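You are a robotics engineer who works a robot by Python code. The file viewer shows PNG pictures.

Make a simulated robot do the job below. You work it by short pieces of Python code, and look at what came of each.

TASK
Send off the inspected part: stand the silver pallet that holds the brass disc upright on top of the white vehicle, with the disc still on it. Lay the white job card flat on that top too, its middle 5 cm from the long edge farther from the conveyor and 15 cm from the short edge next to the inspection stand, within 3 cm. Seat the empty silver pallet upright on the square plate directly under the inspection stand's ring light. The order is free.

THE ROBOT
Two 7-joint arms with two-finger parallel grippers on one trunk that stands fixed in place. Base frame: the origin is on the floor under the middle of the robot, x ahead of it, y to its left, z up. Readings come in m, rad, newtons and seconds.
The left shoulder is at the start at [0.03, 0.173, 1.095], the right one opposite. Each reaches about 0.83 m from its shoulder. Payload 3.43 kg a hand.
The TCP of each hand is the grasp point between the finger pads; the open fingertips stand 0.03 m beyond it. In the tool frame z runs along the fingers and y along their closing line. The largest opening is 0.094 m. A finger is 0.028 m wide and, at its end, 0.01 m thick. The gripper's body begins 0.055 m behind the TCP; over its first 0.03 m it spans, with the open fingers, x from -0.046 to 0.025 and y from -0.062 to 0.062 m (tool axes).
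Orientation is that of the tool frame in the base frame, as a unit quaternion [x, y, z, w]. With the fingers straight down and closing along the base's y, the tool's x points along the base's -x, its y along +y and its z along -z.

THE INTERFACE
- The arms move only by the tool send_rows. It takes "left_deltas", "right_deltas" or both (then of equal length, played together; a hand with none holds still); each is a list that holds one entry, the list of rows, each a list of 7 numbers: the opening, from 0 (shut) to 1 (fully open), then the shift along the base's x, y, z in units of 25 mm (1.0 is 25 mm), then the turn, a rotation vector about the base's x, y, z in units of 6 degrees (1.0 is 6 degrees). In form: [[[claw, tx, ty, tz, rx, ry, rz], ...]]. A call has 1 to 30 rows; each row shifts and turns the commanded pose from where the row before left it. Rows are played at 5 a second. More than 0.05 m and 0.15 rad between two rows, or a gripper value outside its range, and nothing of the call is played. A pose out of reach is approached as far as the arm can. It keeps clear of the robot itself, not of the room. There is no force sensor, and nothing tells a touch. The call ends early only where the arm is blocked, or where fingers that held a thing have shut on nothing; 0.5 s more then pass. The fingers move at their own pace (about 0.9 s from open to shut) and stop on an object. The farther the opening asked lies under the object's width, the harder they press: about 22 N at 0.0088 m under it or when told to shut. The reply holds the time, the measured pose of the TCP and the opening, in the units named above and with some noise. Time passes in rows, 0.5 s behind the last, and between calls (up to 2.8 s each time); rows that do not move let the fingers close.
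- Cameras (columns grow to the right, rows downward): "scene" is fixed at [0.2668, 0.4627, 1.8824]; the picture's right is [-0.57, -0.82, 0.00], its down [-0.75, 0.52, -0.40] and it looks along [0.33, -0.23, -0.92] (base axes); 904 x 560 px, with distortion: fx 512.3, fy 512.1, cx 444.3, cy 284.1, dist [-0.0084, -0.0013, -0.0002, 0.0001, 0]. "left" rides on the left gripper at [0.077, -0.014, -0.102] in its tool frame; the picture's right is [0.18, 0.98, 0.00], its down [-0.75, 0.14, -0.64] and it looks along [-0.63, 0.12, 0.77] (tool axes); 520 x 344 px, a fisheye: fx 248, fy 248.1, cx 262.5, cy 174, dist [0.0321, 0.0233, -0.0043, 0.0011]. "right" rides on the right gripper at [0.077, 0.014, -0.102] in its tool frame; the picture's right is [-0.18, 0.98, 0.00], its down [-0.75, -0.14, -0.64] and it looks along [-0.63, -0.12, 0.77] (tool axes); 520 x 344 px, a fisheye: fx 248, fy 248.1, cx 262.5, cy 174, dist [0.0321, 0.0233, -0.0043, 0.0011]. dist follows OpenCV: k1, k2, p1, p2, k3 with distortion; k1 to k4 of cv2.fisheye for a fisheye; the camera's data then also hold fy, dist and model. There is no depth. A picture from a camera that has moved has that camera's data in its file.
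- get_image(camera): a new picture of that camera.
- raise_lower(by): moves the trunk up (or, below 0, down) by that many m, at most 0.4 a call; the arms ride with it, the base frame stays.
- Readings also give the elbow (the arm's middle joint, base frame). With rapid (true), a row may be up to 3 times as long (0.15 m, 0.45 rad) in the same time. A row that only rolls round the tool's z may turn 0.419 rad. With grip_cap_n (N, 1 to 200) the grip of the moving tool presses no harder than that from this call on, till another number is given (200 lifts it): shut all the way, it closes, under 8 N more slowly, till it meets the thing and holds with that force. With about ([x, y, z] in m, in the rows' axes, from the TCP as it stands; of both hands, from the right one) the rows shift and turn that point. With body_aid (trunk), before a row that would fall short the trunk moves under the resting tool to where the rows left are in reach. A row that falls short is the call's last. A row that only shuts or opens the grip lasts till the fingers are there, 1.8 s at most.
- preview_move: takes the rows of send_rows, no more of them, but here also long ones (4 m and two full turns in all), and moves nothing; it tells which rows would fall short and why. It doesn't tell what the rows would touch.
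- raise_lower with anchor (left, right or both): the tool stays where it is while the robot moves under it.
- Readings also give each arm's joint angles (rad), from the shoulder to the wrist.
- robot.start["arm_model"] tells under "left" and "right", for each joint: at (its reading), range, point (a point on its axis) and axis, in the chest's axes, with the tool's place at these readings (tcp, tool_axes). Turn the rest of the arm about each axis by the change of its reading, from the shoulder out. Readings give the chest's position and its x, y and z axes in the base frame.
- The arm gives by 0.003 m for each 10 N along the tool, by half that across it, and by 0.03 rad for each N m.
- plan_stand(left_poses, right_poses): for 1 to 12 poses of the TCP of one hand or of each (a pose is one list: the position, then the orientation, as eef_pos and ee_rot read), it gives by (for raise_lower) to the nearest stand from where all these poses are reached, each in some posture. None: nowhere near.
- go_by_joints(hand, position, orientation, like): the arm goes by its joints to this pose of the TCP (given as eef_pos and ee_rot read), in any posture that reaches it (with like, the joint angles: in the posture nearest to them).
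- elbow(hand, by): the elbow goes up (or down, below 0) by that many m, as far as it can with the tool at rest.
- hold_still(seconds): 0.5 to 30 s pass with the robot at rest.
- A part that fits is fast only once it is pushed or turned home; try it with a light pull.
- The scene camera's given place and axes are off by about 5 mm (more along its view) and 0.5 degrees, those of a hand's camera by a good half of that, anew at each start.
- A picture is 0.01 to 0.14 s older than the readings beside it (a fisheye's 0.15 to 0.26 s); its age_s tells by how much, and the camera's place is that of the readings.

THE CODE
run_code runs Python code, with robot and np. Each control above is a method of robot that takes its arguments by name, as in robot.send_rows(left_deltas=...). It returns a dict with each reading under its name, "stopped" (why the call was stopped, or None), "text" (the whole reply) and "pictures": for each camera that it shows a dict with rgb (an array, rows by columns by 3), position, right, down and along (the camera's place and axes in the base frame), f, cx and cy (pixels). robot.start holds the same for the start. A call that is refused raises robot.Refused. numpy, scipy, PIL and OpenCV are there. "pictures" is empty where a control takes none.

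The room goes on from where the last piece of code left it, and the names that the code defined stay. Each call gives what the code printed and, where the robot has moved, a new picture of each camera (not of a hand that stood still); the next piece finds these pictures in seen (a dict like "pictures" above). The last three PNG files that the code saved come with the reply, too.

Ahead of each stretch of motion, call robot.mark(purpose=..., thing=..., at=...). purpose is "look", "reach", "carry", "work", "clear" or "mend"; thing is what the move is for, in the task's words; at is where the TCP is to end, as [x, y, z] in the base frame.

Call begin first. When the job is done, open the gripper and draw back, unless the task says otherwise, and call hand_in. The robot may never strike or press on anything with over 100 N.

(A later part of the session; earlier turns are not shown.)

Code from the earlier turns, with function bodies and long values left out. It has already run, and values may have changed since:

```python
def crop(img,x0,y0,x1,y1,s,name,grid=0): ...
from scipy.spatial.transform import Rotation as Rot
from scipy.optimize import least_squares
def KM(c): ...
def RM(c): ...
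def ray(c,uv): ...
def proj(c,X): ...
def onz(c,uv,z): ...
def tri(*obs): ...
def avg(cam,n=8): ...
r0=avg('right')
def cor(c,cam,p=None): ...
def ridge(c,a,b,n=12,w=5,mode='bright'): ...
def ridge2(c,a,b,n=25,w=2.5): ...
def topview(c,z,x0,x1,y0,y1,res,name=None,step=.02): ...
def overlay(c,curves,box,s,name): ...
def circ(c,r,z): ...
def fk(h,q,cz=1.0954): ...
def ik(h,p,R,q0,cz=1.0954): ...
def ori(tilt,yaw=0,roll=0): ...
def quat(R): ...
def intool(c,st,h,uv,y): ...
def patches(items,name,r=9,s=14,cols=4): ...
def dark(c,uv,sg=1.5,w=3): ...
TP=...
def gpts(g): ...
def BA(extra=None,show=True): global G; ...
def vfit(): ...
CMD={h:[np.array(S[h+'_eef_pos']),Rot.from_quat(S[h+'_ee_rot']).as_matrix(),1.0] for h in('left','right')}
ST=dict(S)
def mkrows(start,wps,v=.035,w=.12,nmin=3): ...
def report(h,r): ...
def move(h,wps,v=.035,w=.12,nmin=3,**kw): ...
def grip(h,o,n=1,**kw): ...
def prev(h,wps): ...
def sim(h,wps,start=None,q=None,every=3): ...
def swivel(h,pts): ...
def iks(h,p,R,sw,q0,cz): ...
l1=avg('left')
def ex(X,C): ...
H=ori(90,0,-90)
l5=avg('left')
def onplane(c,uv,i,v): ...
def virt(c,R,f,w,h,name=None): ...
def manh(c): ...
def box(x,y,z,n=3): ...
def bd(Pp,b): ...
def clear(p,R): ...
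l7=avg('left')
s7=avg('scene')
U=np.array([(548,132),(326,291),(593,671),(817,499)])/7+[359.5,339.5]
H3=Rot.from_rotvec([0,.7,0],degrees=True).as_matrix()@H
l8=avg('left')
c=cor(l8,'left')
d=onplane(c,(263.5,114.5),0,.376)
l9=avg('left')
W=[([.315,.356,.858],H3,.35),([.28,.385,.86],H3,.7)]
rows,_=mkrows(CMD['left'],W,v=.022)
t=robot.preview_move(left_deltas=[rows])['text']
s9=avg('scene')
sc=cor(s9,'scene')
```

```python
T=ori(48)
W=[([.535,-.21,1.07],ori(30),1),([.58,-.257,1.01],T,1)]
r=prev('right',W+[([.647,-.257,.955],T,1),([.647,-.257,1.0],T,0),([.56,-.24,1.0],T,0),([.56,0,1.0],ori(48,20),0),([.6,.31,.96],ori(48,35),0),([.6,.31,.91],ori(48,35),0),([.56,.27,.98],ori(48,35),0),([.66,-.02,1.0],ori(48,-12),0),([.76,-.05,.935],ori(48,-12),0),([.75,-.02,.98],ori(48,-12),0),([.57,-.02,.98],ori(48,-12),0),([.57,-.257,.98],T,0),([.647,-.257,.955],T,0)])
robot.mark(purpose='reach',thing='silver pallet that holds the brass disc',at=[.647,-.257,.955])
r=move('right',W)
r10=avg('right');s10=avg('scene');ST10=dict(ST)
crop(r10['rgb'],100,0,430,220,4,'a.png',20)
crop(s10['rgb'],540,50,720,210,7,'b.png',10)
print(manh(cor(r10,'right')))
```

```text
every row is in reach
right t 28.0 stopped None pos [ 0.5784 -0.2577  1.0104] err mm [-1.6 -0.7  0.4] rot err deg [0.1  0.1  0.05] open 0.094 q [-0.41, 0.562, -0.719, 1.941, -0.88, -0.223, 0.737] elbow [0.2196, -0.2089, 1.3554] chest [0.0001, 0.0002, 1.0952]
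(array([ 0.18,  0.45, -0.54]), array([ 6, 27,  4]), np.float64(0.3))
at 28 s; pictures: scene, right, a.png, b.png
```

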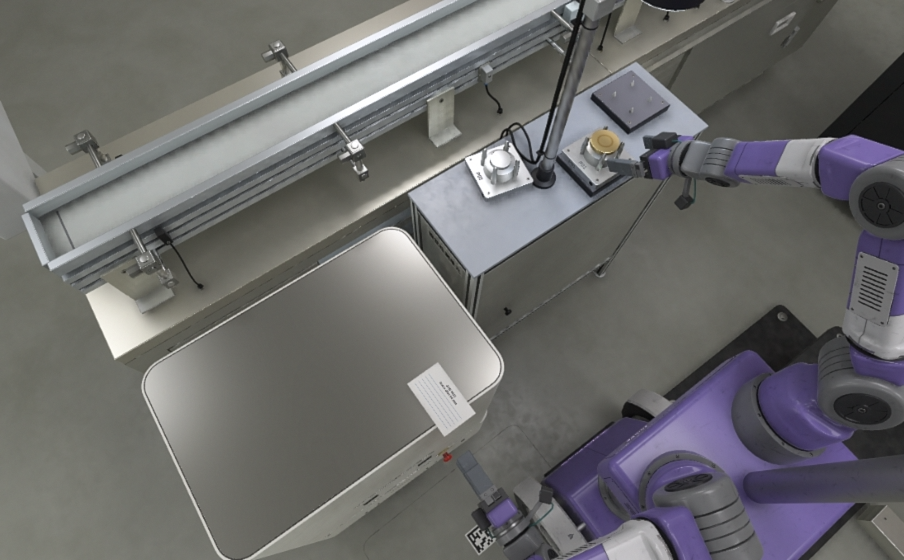

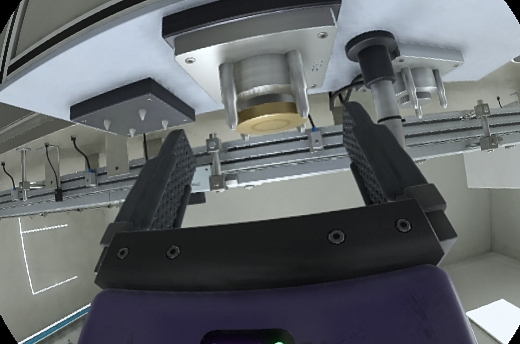

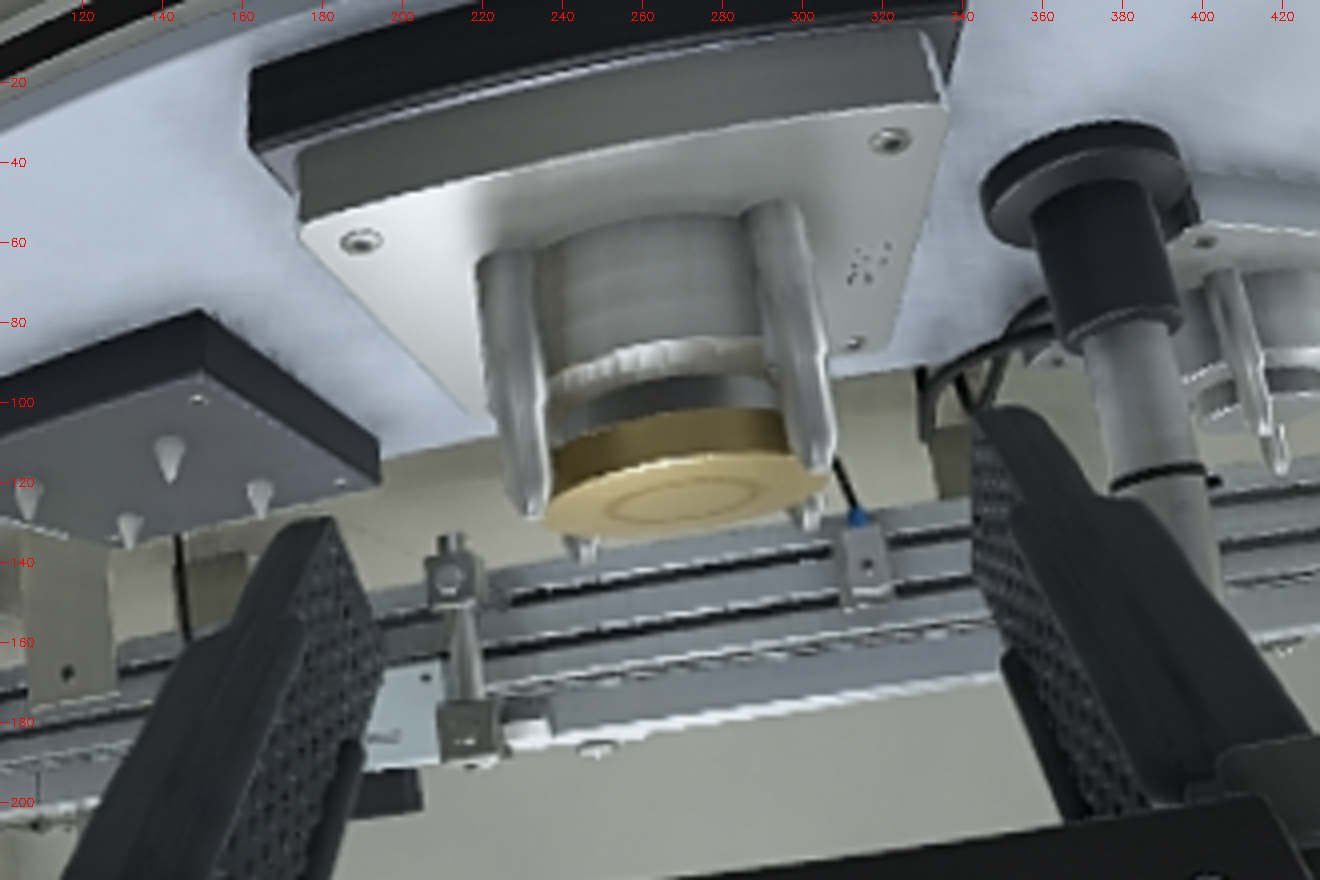

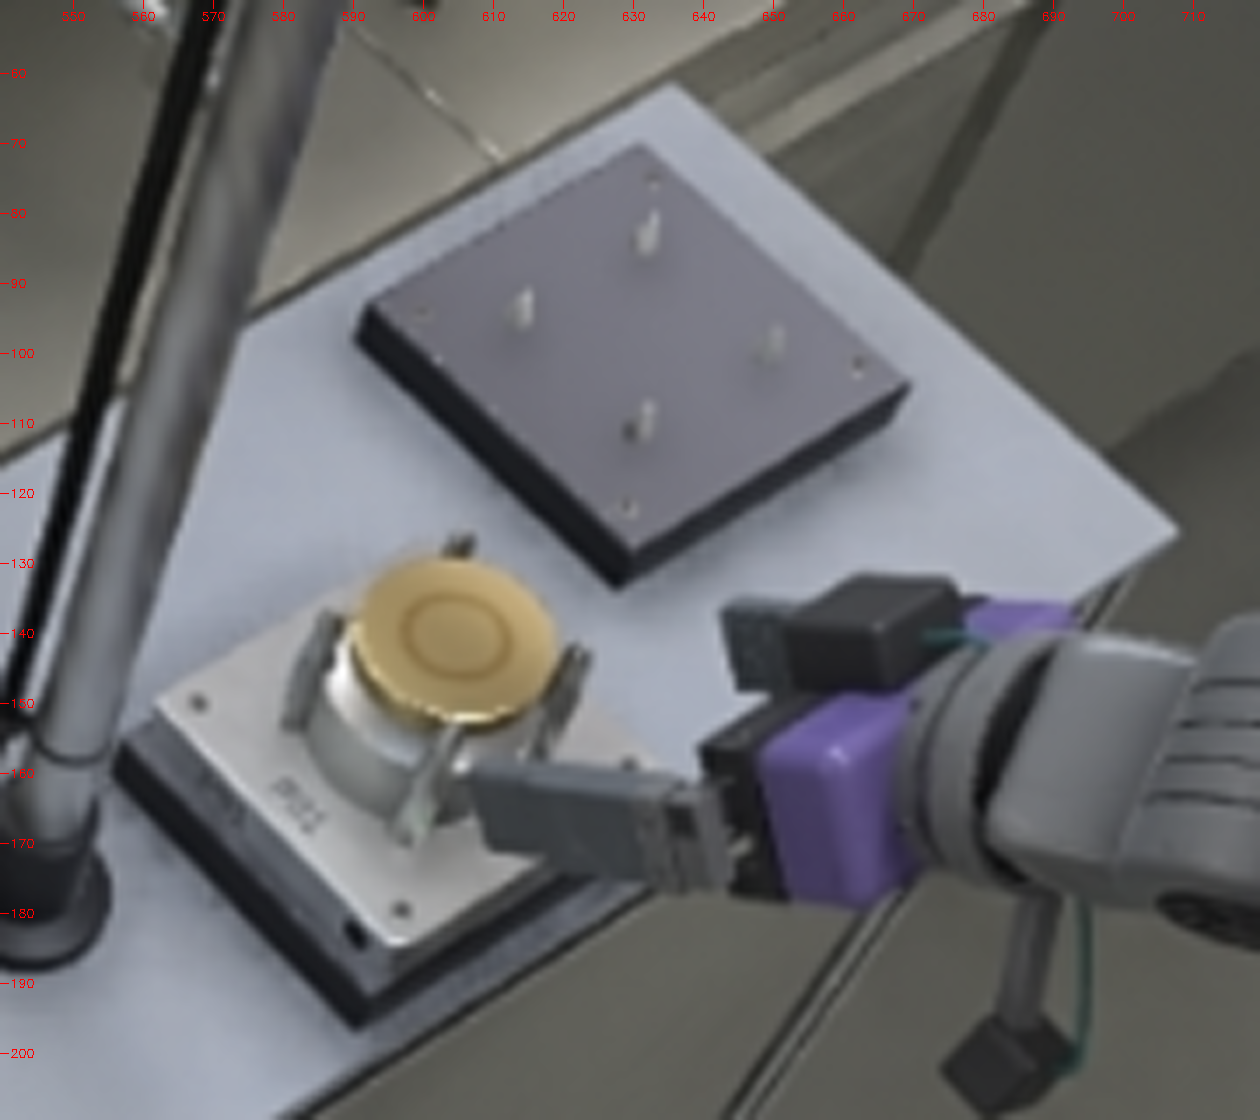

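```python
MP={'NL':[-.05,.05,0],'NR':[-.05,-.05,0],'FL':[.05,.05,0],'FR':[.05,-.05,0]}
def fitpal(c,obs,p0):
    def f(p): return np.concatenate([proj(c,Rot.from_euler('z',p[3]).apply(MP[k])+p[:3])[0]-uv for k,uv in obs.items()])
    s=least_squares(f,p0,x_scale=.01);print('pallet',s.x[:3],'yaw',np.degrees(s.x[3]).round(2),'res',s.fun.round(1));return s.x
c=cor(r10,'right');sc=cor(s10,'scene')
o10={'NL':(321.8,34.8),'NR':(189.8,60),'FL':(312.7,85.2)}
pp=fitpal(c,o10,[.66,-.257,.92,0])
print('posts',[onplane(c,u,0,pp[0]-.028)-pp[:3] for u in[(232.5,128.5),(304.5,117),(219,70),(233,68),(286,58),(301,58)]])
print('pins',[tri((c,a),(sc,b)) for a,b in[((142,119.5),(632,106.8)),((165.5,128.7),(615,90.8)),((107,129.5),(650.7,96)),((132,136.3),(632.8,79.8)),((149.7,91.5),(629.7,128.5)),((149,76.5),(627.7,133.5))]])
def palcurves(p,R=None):
    R=Rot.from_euler('z',p[3]).as_matrix() if R is None else R
    sq=lambda z:np.array([[-1,-1,0],[-1,1,0],[1,1,0],[1,-1,0],[-1,-1,0]])*.06+[0,0,z]
    L=[sq(0),sq(-.018),circ([0,0],.035,0),circ([0,0],.035,.025),circ([0,0],.032,.047)]+[np.array([v]) for v in MP.values()]+[np.array([[a*.028,b*.028,0],[a*.028,b*.028,.05]]) for a in(1,-1) for b in(1,-1)]
    return [a@R.T+p[:3] for a in L]
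overlay(c,palcurves(pp),(150,0,360,150),6,'a.png')
patches([(r10,u) for u in o10.values()],'b.png')
```

```text
pallet [ 0.6624 -0.2576  0.9209] yaw 0.66 res [-0.1  0.2 -0.1 -0.2  0.2 -0. ]
posts [array([-0.028 , -0.0277,  0.0549]), array([-0.028 ,  0.0279,  0.0547]), array([-0.028 , -0.0335,  0.0031]), array([-0.028 , -0.0217,  0.004 ]), array([-0.028 ,  0.0219,  0.0033]), array([-0.028 ,  0.0337,  0.0052])]
pins [(array([ 0.7233, -0.4221,  0.9175]), [0.0008, 0.0008]), (array([ 0.7841, -0.4204,  0.9184]), [0.0, 0.0]), (array([ 0.7217, -0.4818,  0.9189]), [0.0002, 0.0002]), (array([ 0.7864, -0.4841,  0.917 ]), [0.0007, 0.0007]), (array([ 0.6846, -0.3856,  0.9013]), [0.0009, 0.0009]), (array([ 0.6841, -0.3864,  0.8827]), [0.0004, 0.0004])]
at 28 s; pictures: a.png, b.png
```

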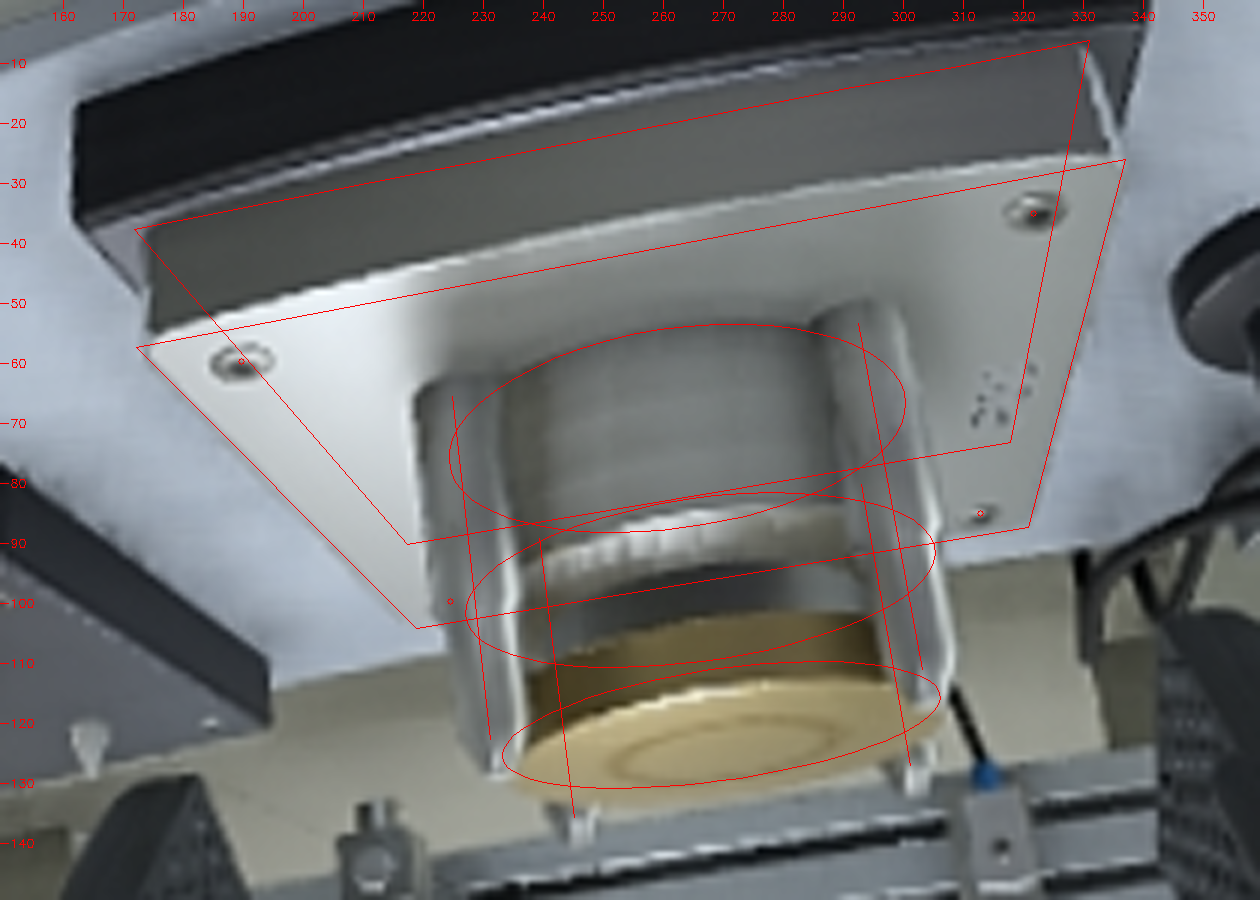

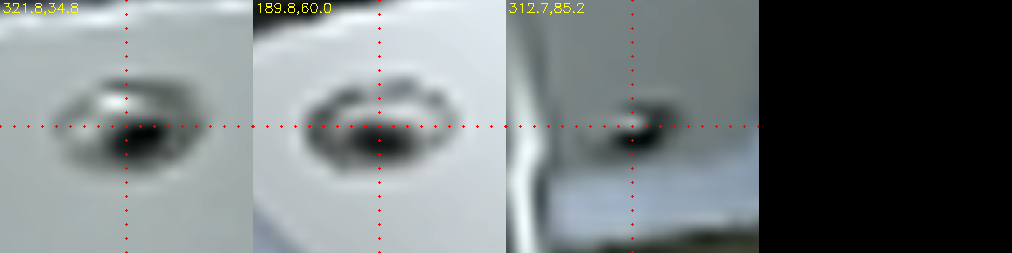

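```python
rc0=cor(r0,'right');CT=TP['right'][1].T@(rc0['position']-TP['right'][0]);CR=TP['right'][1].T@RM(rc0)
def tcpcam(c):
    R=RM(c)@CR.T;return c['position']-R@CT,R
pt,Rt=tcpcam(c);print(pt)
goal=CMD['right'][0]+(pp[:3]+[-.013,0,.0345]-pt);print(goal)
T1=ori(48,.5)
r=move('right',[(goal+[-.012,0,.014],T1,1),(goal,T1,1)],v=.018)
r11=avg('right');s11=avg('scene')
crop(r11['rgb'],100,0,430,220,4,'a.png',20)
crop(s11['rgb'],540,80,700,210,7,'b.png',10)
overlay(cor(r11,'right'),palcurves(pp)[2:],(120,40,400,220),5,'c.png')
```

```text
[ 0.5799 -0.2595  1.0113]
[ 0.6495 -0.2551  0.9541]
right t 29.8 stopped None pos [ 0.6484 -0.2556  0.9527] err mm [-1.1 -0.5 -1.4] rot err deg [ 0.07  0.2  -0.09] open 0.094 q [-0.208, 0.803, -0.545, 1.651, -0.916, -0.208, 0.81] elbow [0.2783, -0.2125, 1.2972] chest [0.0, -0.0002, 1.0952]
at 30 s; pictures: scene, right, a.png, b.png, c.png
```

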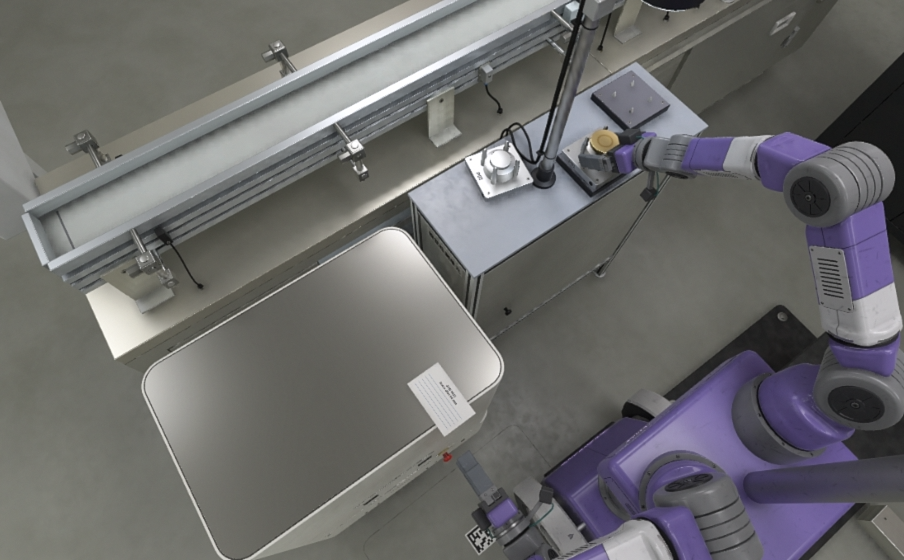

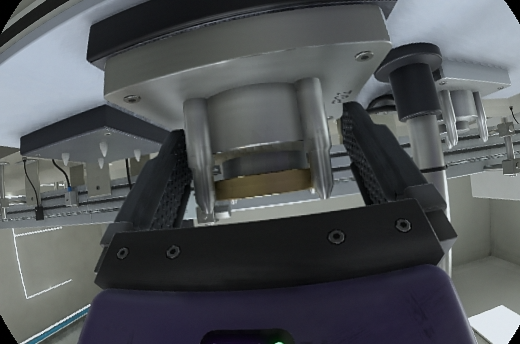

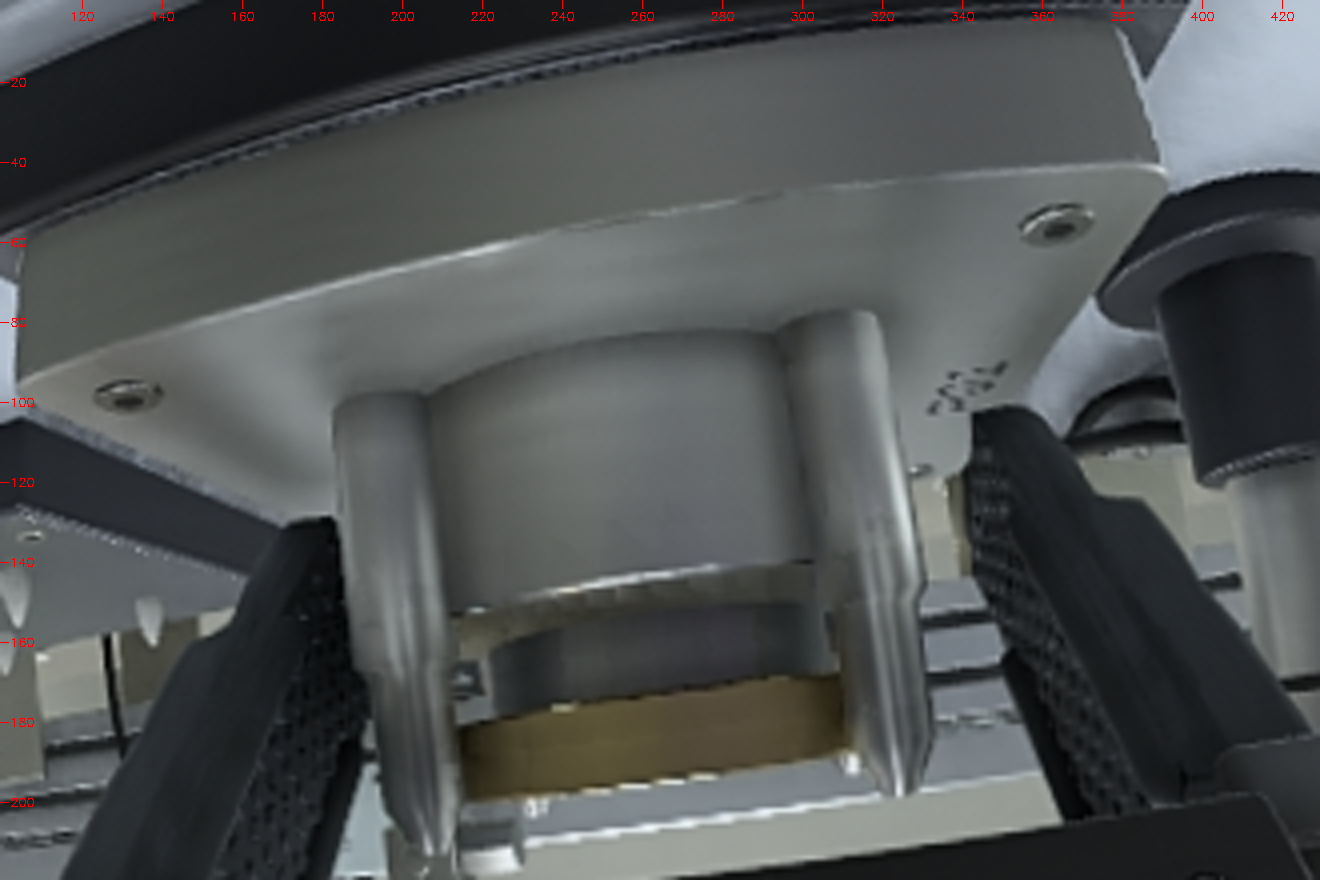

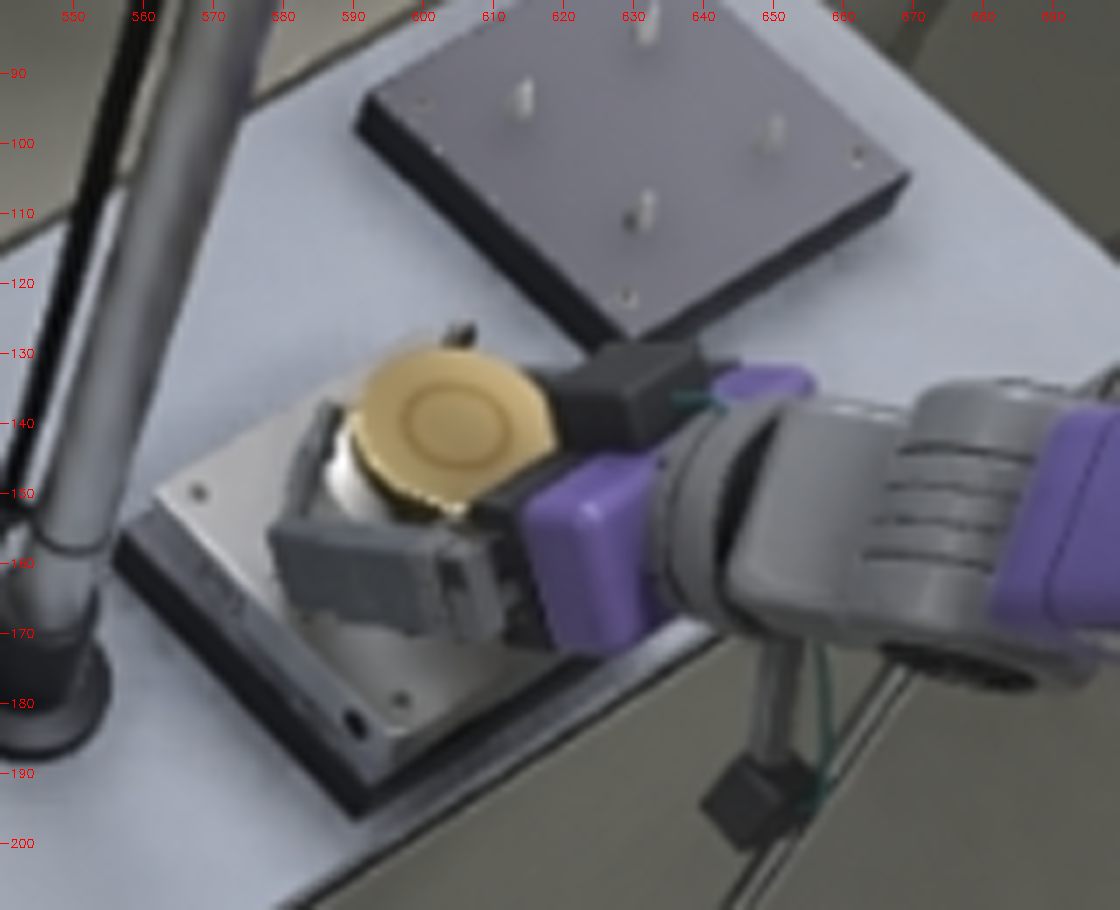

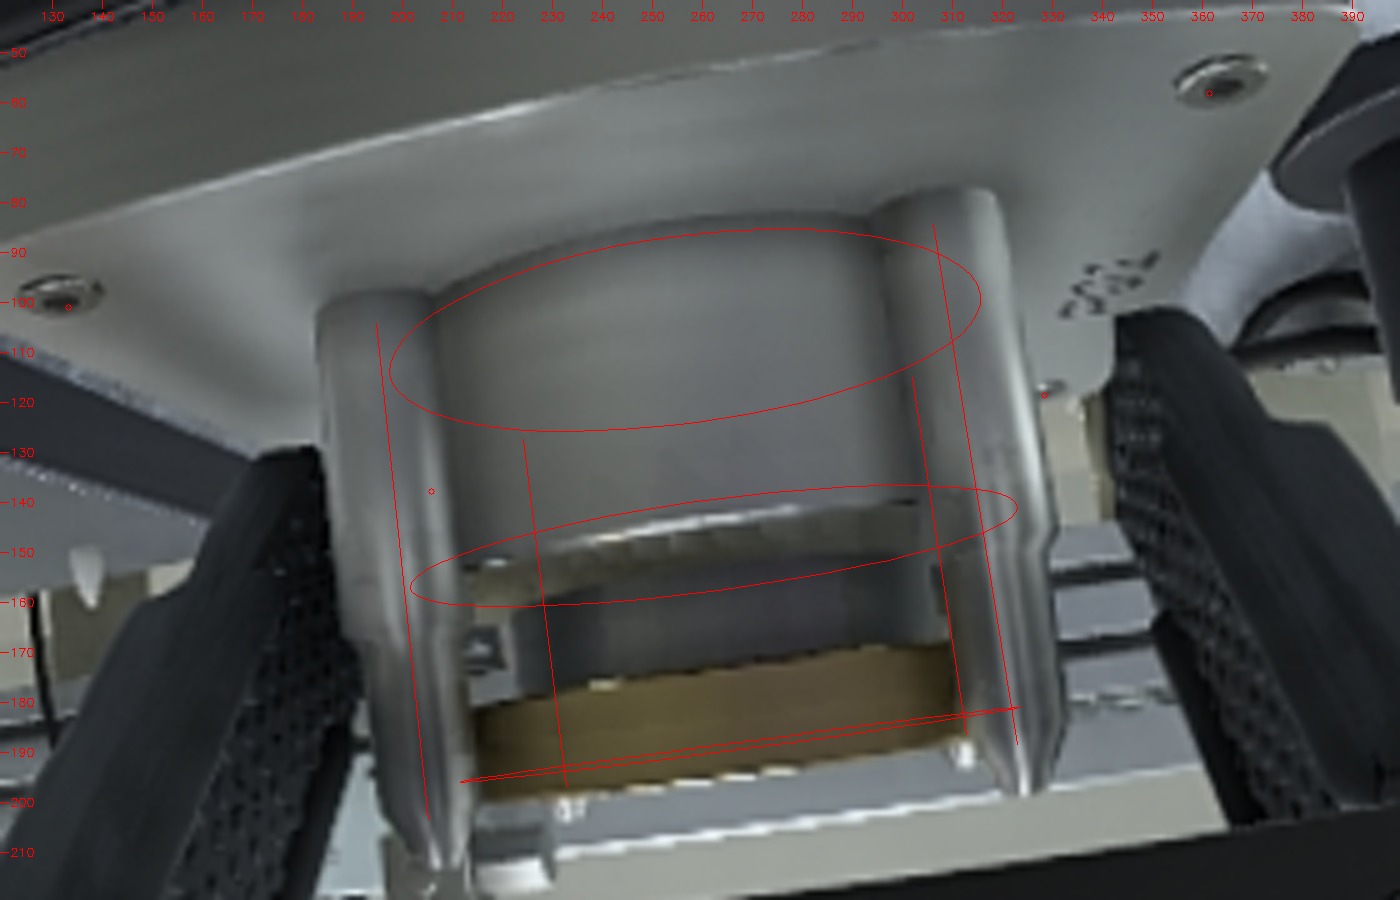

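```python
MP['tL']=[-.0278,.0278,.0547];MP['tR']=[-.0278,-.0278,.0547]
c=cor(r11,'right');o11={'NL':(363.7,55.6),'NR':(131.6,98.3),'FL':(329,117),'tL':(324.7,198.2),'tR':(208.7,212.5)}
p11=fitpal(c,o11,pp);pt11,Rt=tcpcam(c);print('pallet - tcp',p11[:3]-pt11)
if abs(p11[1]-pt11[1])<.0015:
    r=grip('right',0)
    SEAT=(CMD['right'][0].copy(),CMD['right'][1].copy(),dict(ST))
    r12=avg('right');s12=avg('scene');crop(r12['rgb'],70,0,430,220,4,'a.png',20)
```

```text
pallet [ 0.6608 -0.257   0.9206] yaw 0.5 res [ 0.1 -0.   0.7  0.3  0.1  0.7  0.8 -0.5 -1.6 -0.1]
pallet - tcp [ 0.0113 -0.0006 -0.0344]
right t 31.1 stopped None pos [ 0.6459 -0.255   0.9536] err mm [-3.6  0.1 -0.5] rot err deg [0.02 0.35 0.01] open 0.0723 q [-0.209, 0.805, -0.546, 1.649, -0.915, -0.206, 0.808] elbow [0.2826, -0.2099, 1.2964] chest [0.0008, 0.0006, 1.0947]
at 31 s; pictures: scene, right, a.png
```

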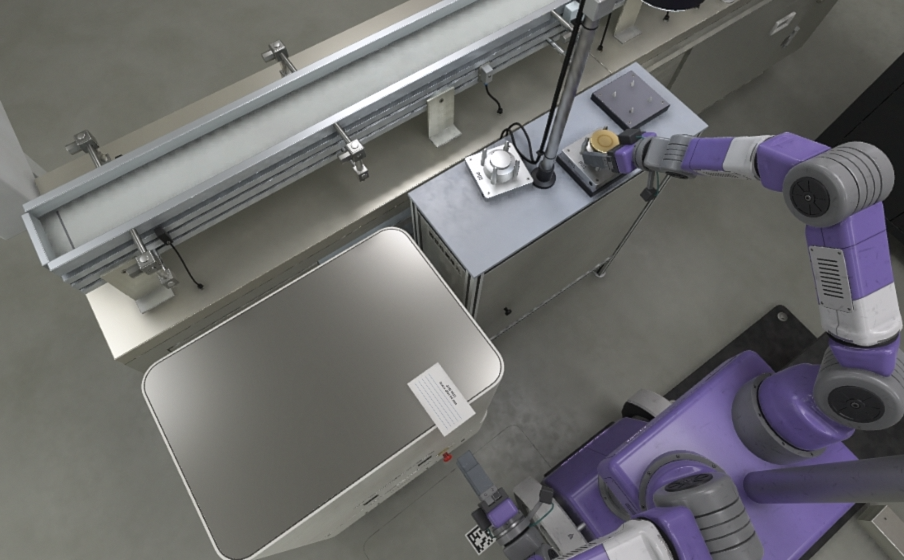

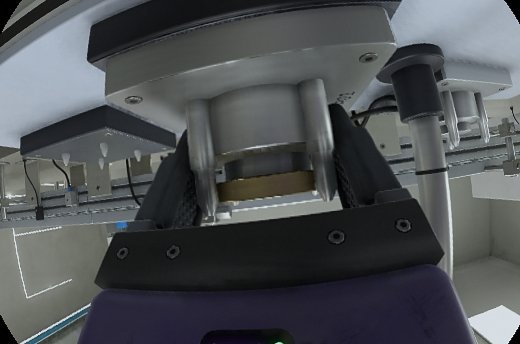

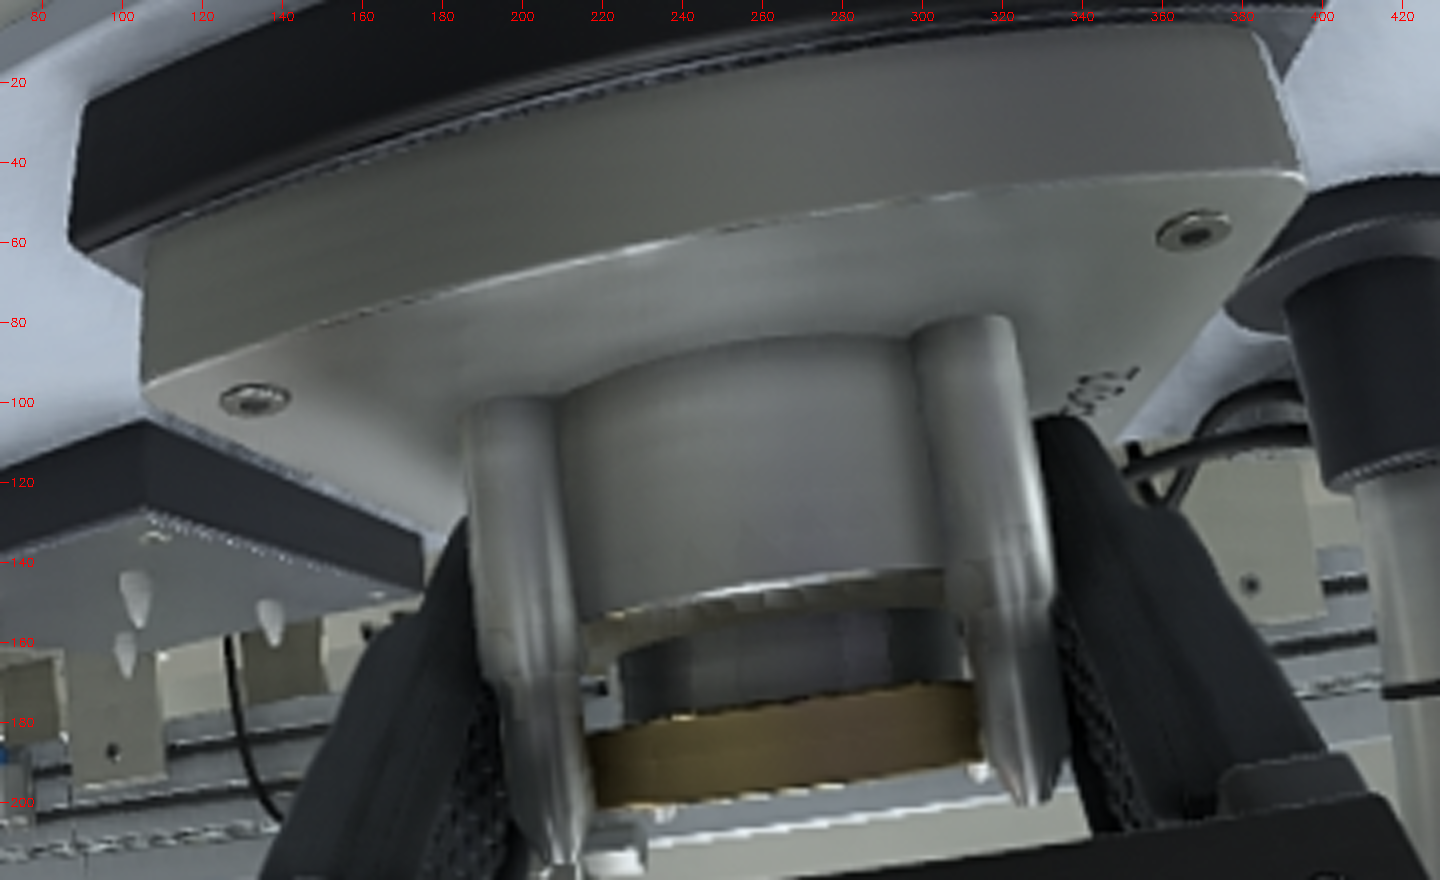

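```python
robot.mark(purpose='carry',thing='silver pallet that holds the brass disc',at=[.595,.31,.909])
r=move('right',[(SEAT[0]+[0,0,.045],T1,0)],v=.012)
r13=avg('right');s13=avg('scene');crop(r13['rgb'],70,0,430,220,4,'a.png',20)
```

```text
right t 32.7 stopped None pos [ 0.6491 -0.2563  0.9968] err mm [-0.4 -1.2 -2.3] rot err deg [0.13 0.2  0.06] open 0.0711 q [-0.103, 0.675, -0.339, 1.639, -1.049, -0.04, 0.834] elbow [0.2557, -0.2407, 1.3171] chest [0.0018, -0.0008, 1.095]
at 33 s; pictures: scene, right, a.png
```

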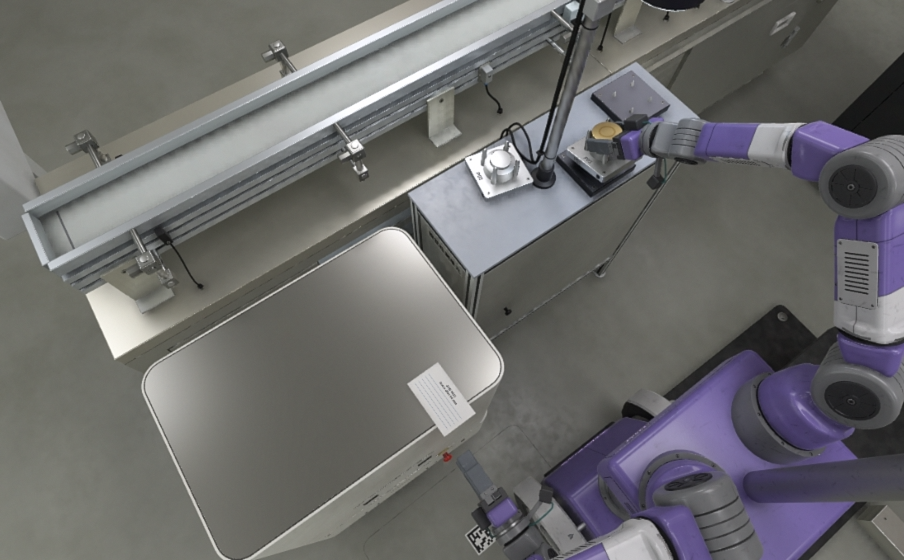

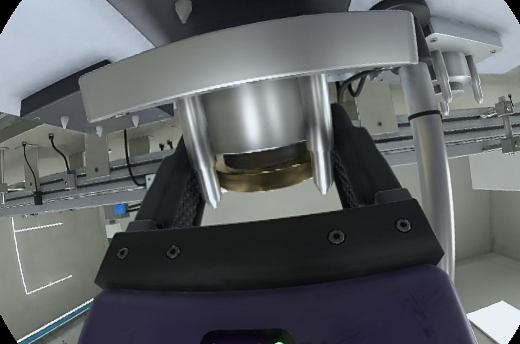

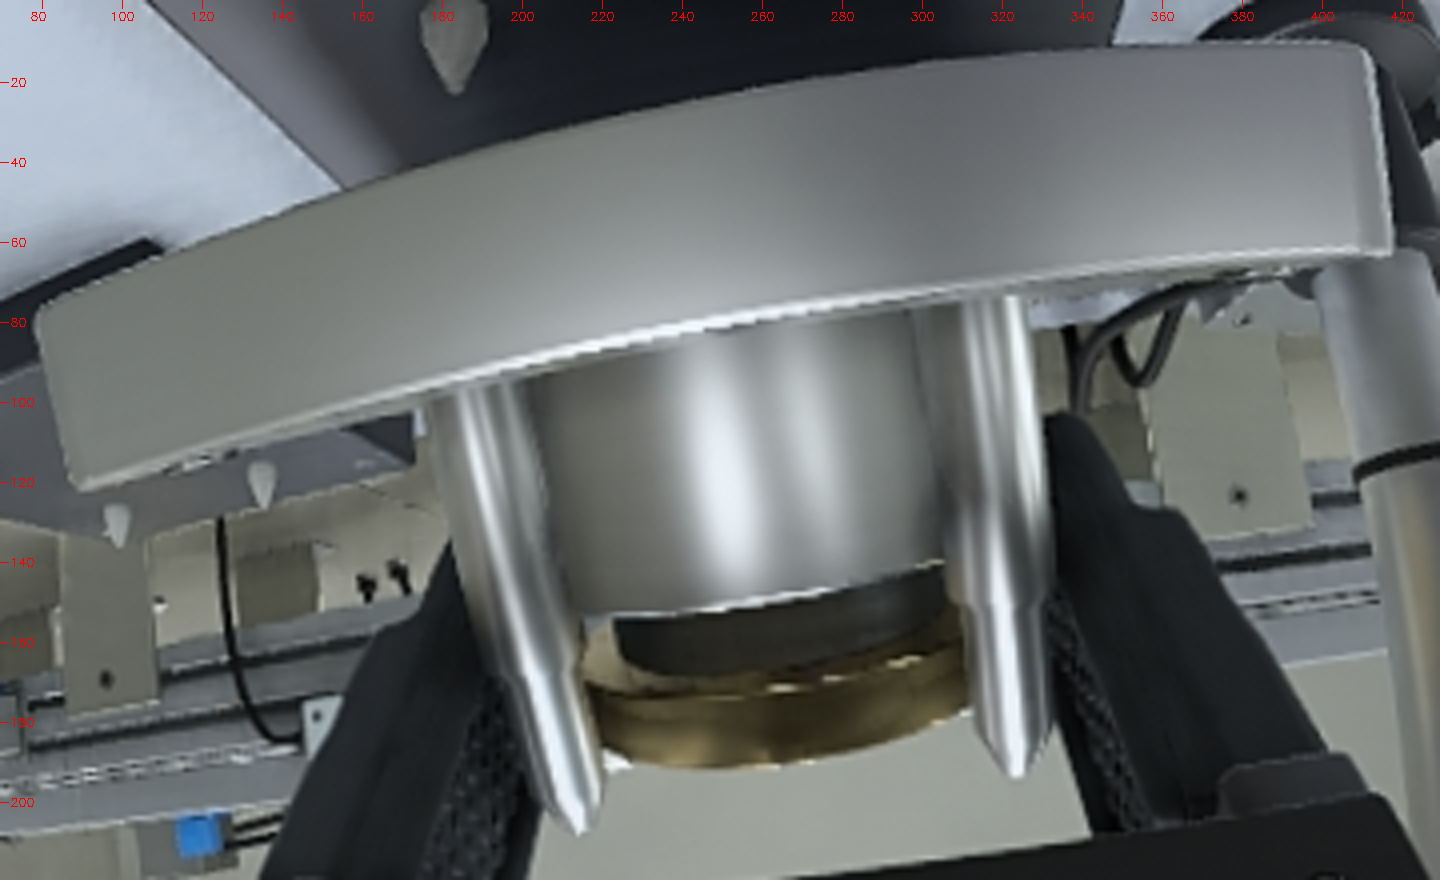

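```python
MP.update({'cTL':[-.0575,.0593,0],'cTR':[-.0575,-.0593,0],'cBL':[-.0575,.0593,-.018],'cBR':[-.0575,-.0593,-.018]})
def fit6(views,p0):
    def f(p): return np.concatenate([proj(c,Rot.from_rotvec(p[3:]).apply(MP[k])+p[:3])[0]-uv for c,obs in views for k,uv in obs.items()])
    s=least_squares(f,np.r_[p0[:3],0,0,0],x_scale=.01);print('pallet',s.x[:3],'rot',np.degrees(s.x[3:]).round(2),'res',s.fun.round(1));return s.x
c12=cor(r12,'right');c13=cor(r13,'right')
p12=fit6([(c12,{'NL':(367.7,57.2),'NR':(133.2,99.3),'tL':(327.3,200.7),'tR':(210.3,215),'cTL':(395.5,44),'cTR':(104.5,97),'cBL':(384,7.5),'cBR':(106,58.5)})],p11)
p13=fit6([(c13,{'NL':(385,67),'NR':(121,115),'tL':(323.3,193.3),'tR':(214.7,208),'cTL':(417.5,62.5),'cTR':(88,121.5),'cBL':(411,11),'cBR':(78,78)})],p11+[0,0,.03,0])
def rel(p,c):
    pt,Rt=tcpcam(c);M=np.eye(4);M[:3,:3]=Rt.T@Rot.from_rotvec(p[3:]).as_matrix();M[:3,3]=Rt.T@(p[:3]-pt);return M
M12,M13=rel(p12,c12),rel(p13,c13);D=M13-M12
piv=np.linalg.lstsq(D[np.ix_([0,2],[0,2])],-D[[0,2],3],rcond=None)[0];print('pivot in pallet x,z',piv,'in tool',(M12@[piv[0],0,piv[1],1])[:3])
print('far bottom edge',Rot.from_rotvec(p13[3:]).apply([[.06,0,-.018],[.031,0,-.018],[-.031,0,-.018]])+p13[:3])
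crop(s13['rgb'],540,90,680,210,8,'a.png',10)
crop(l5['rgb'],190,90,340,230,8,'b.png',10)
crop(l1['rgb'],0,20,150,200,6,'c.png',10)
```

```text
pallet [ 0.658  -0.2568  0.9221] rot [-0.12 -0.31 -0.42] res [ 0.9 -1.3 -1.2 -1.8  1.5 -1.3 -2.3 -0.6  0.9  1.7  0.3  0.6 -0.9  0.5  0.7  2.3]
pallet [ 0.647  -0.2555  0.9554] rot [-0.27 21.9  -0.39] res [-1.2 -0.4 -2.5 -0.7  2.8 -0.5 -0.6 -0.1  0.   1.6  1.3  1.2 -0.1 -0.3  0.5 -1. ]
pivot in pallet x,z [-0.0293  0.0306] in tool [ 0.0156  0.0006 -0.0127]
far bottom edge [[ 0.696  -0.2561  0.9164]
 [ 0.6691 -0.2558  0.9272]
 [ 0.6115 -0.2554  0.9503]]
at 33 s; pictures: a.png, b.png, c.png
```

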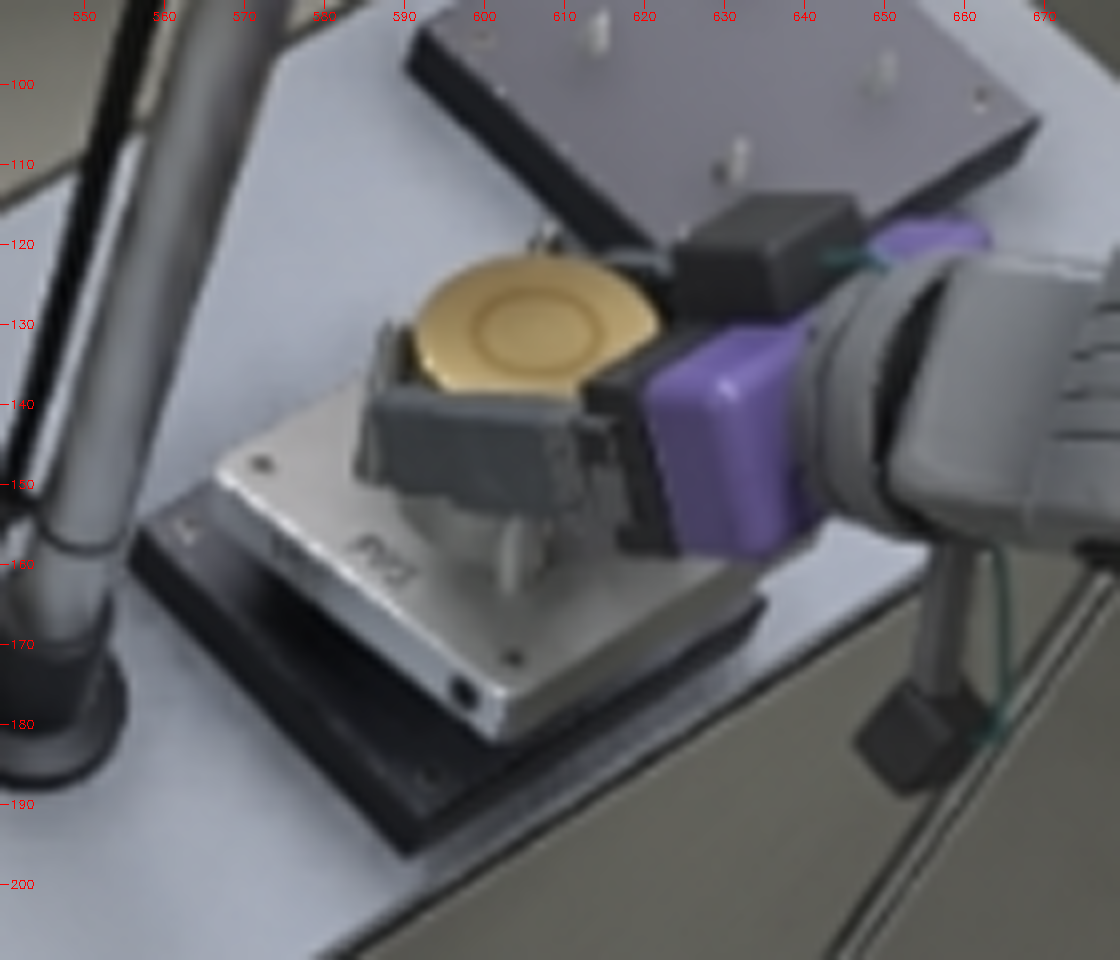

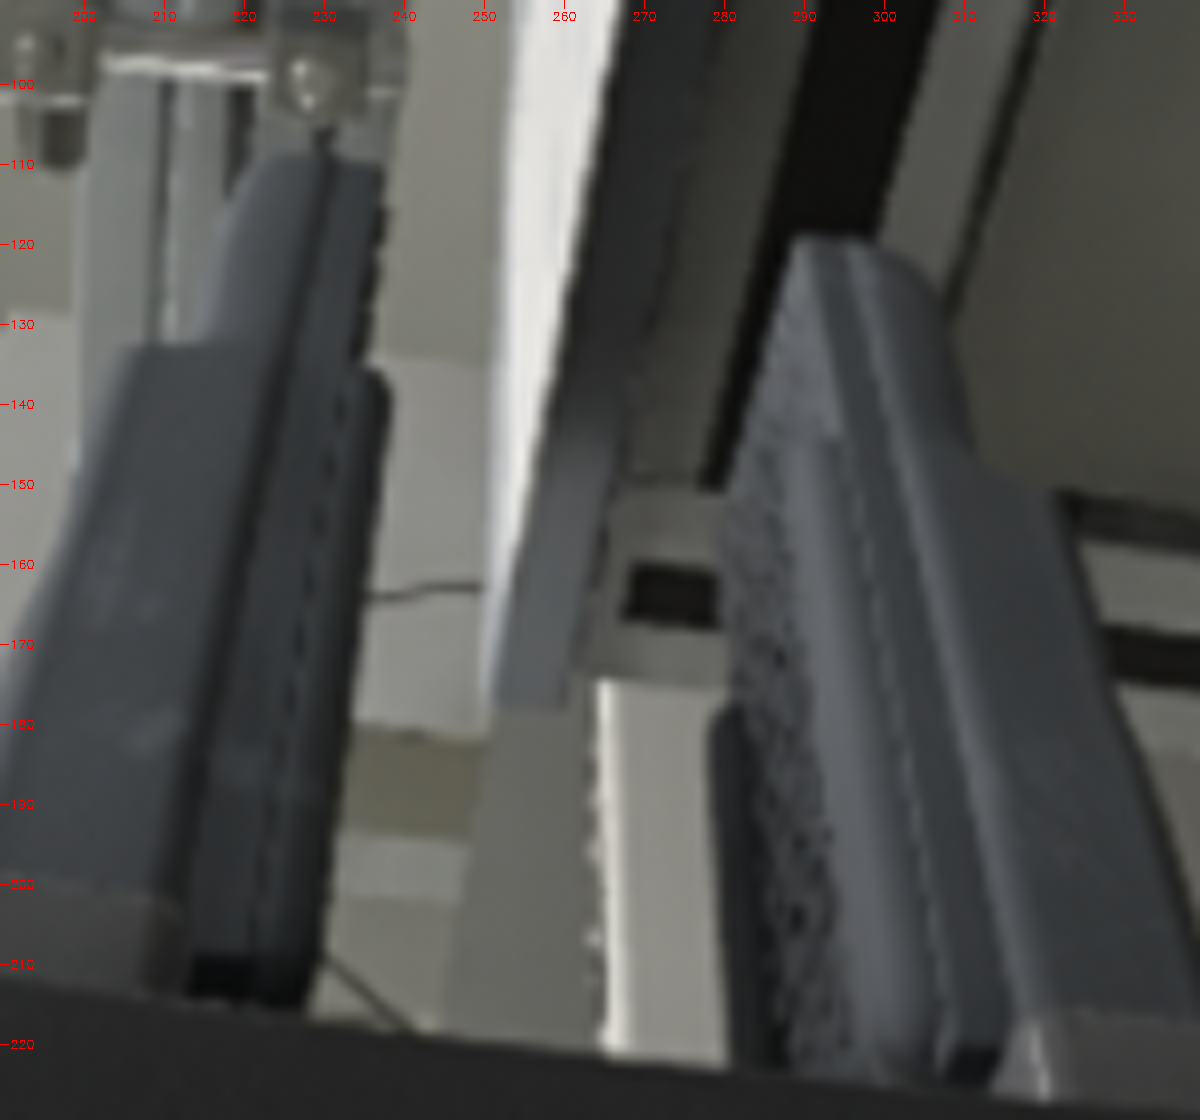

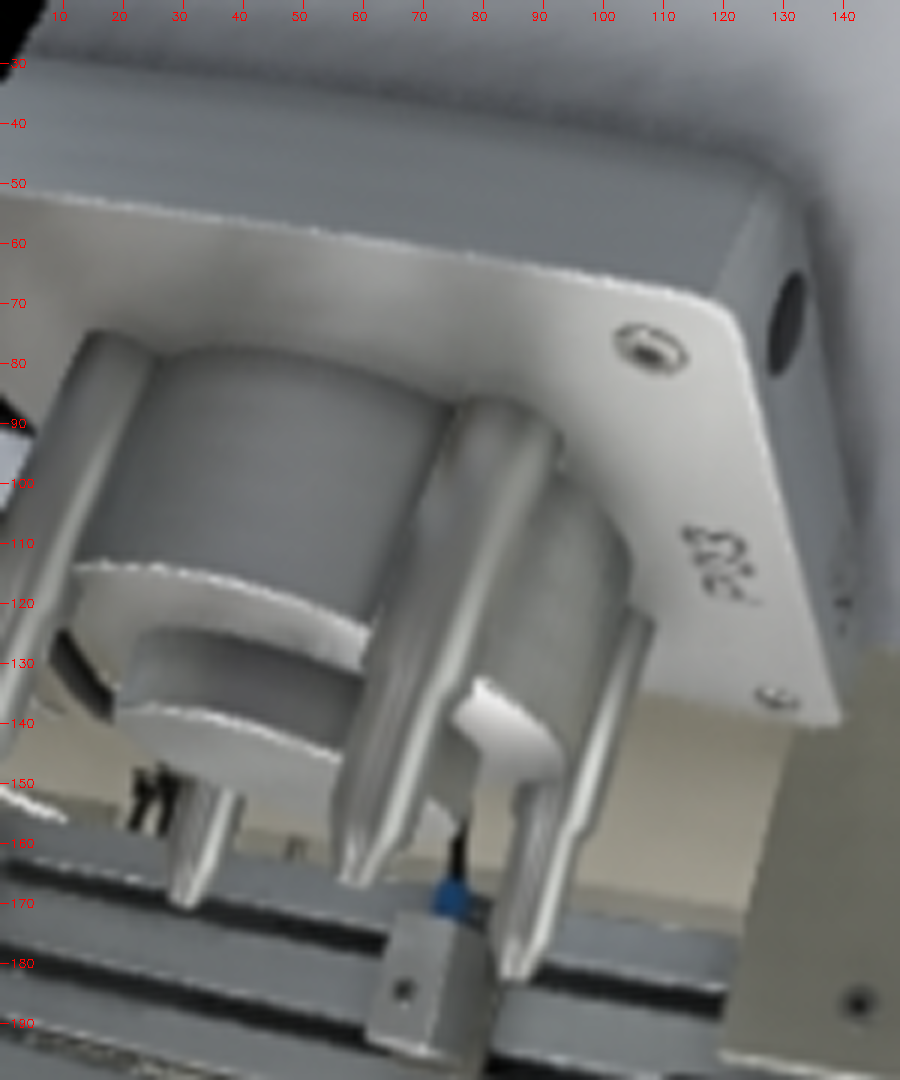

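```python
robot.mark(purpose='mend',thing='silver pallet that holds the brass disc',at=SEAT[0].tolist())
r=move('right',[(SEAT[0]+[-.0005,0,.022],T1,0)],v=.005)
r14=avg('right');s14=avg('scene');crop(r14['rgb'],70,0,430,220,4,'a.png',20)
```

```text
right t 34.6 stopped None pos [ 0.6483 -0.2557  0.9746] err mm [-0.7 -0.6 -1.5] rot err deg [ 0.02 -0.05  0.01] open 0.0711 q [-0.176, 0.742, -0.475, 1.649, -0.967, -0.143, 0.815] elbow [0.2677, -0.2228, 1.3063] chest [0.0019, -0.0007, 1.095]
at 35 s; pictures: scene, right, a.png
```

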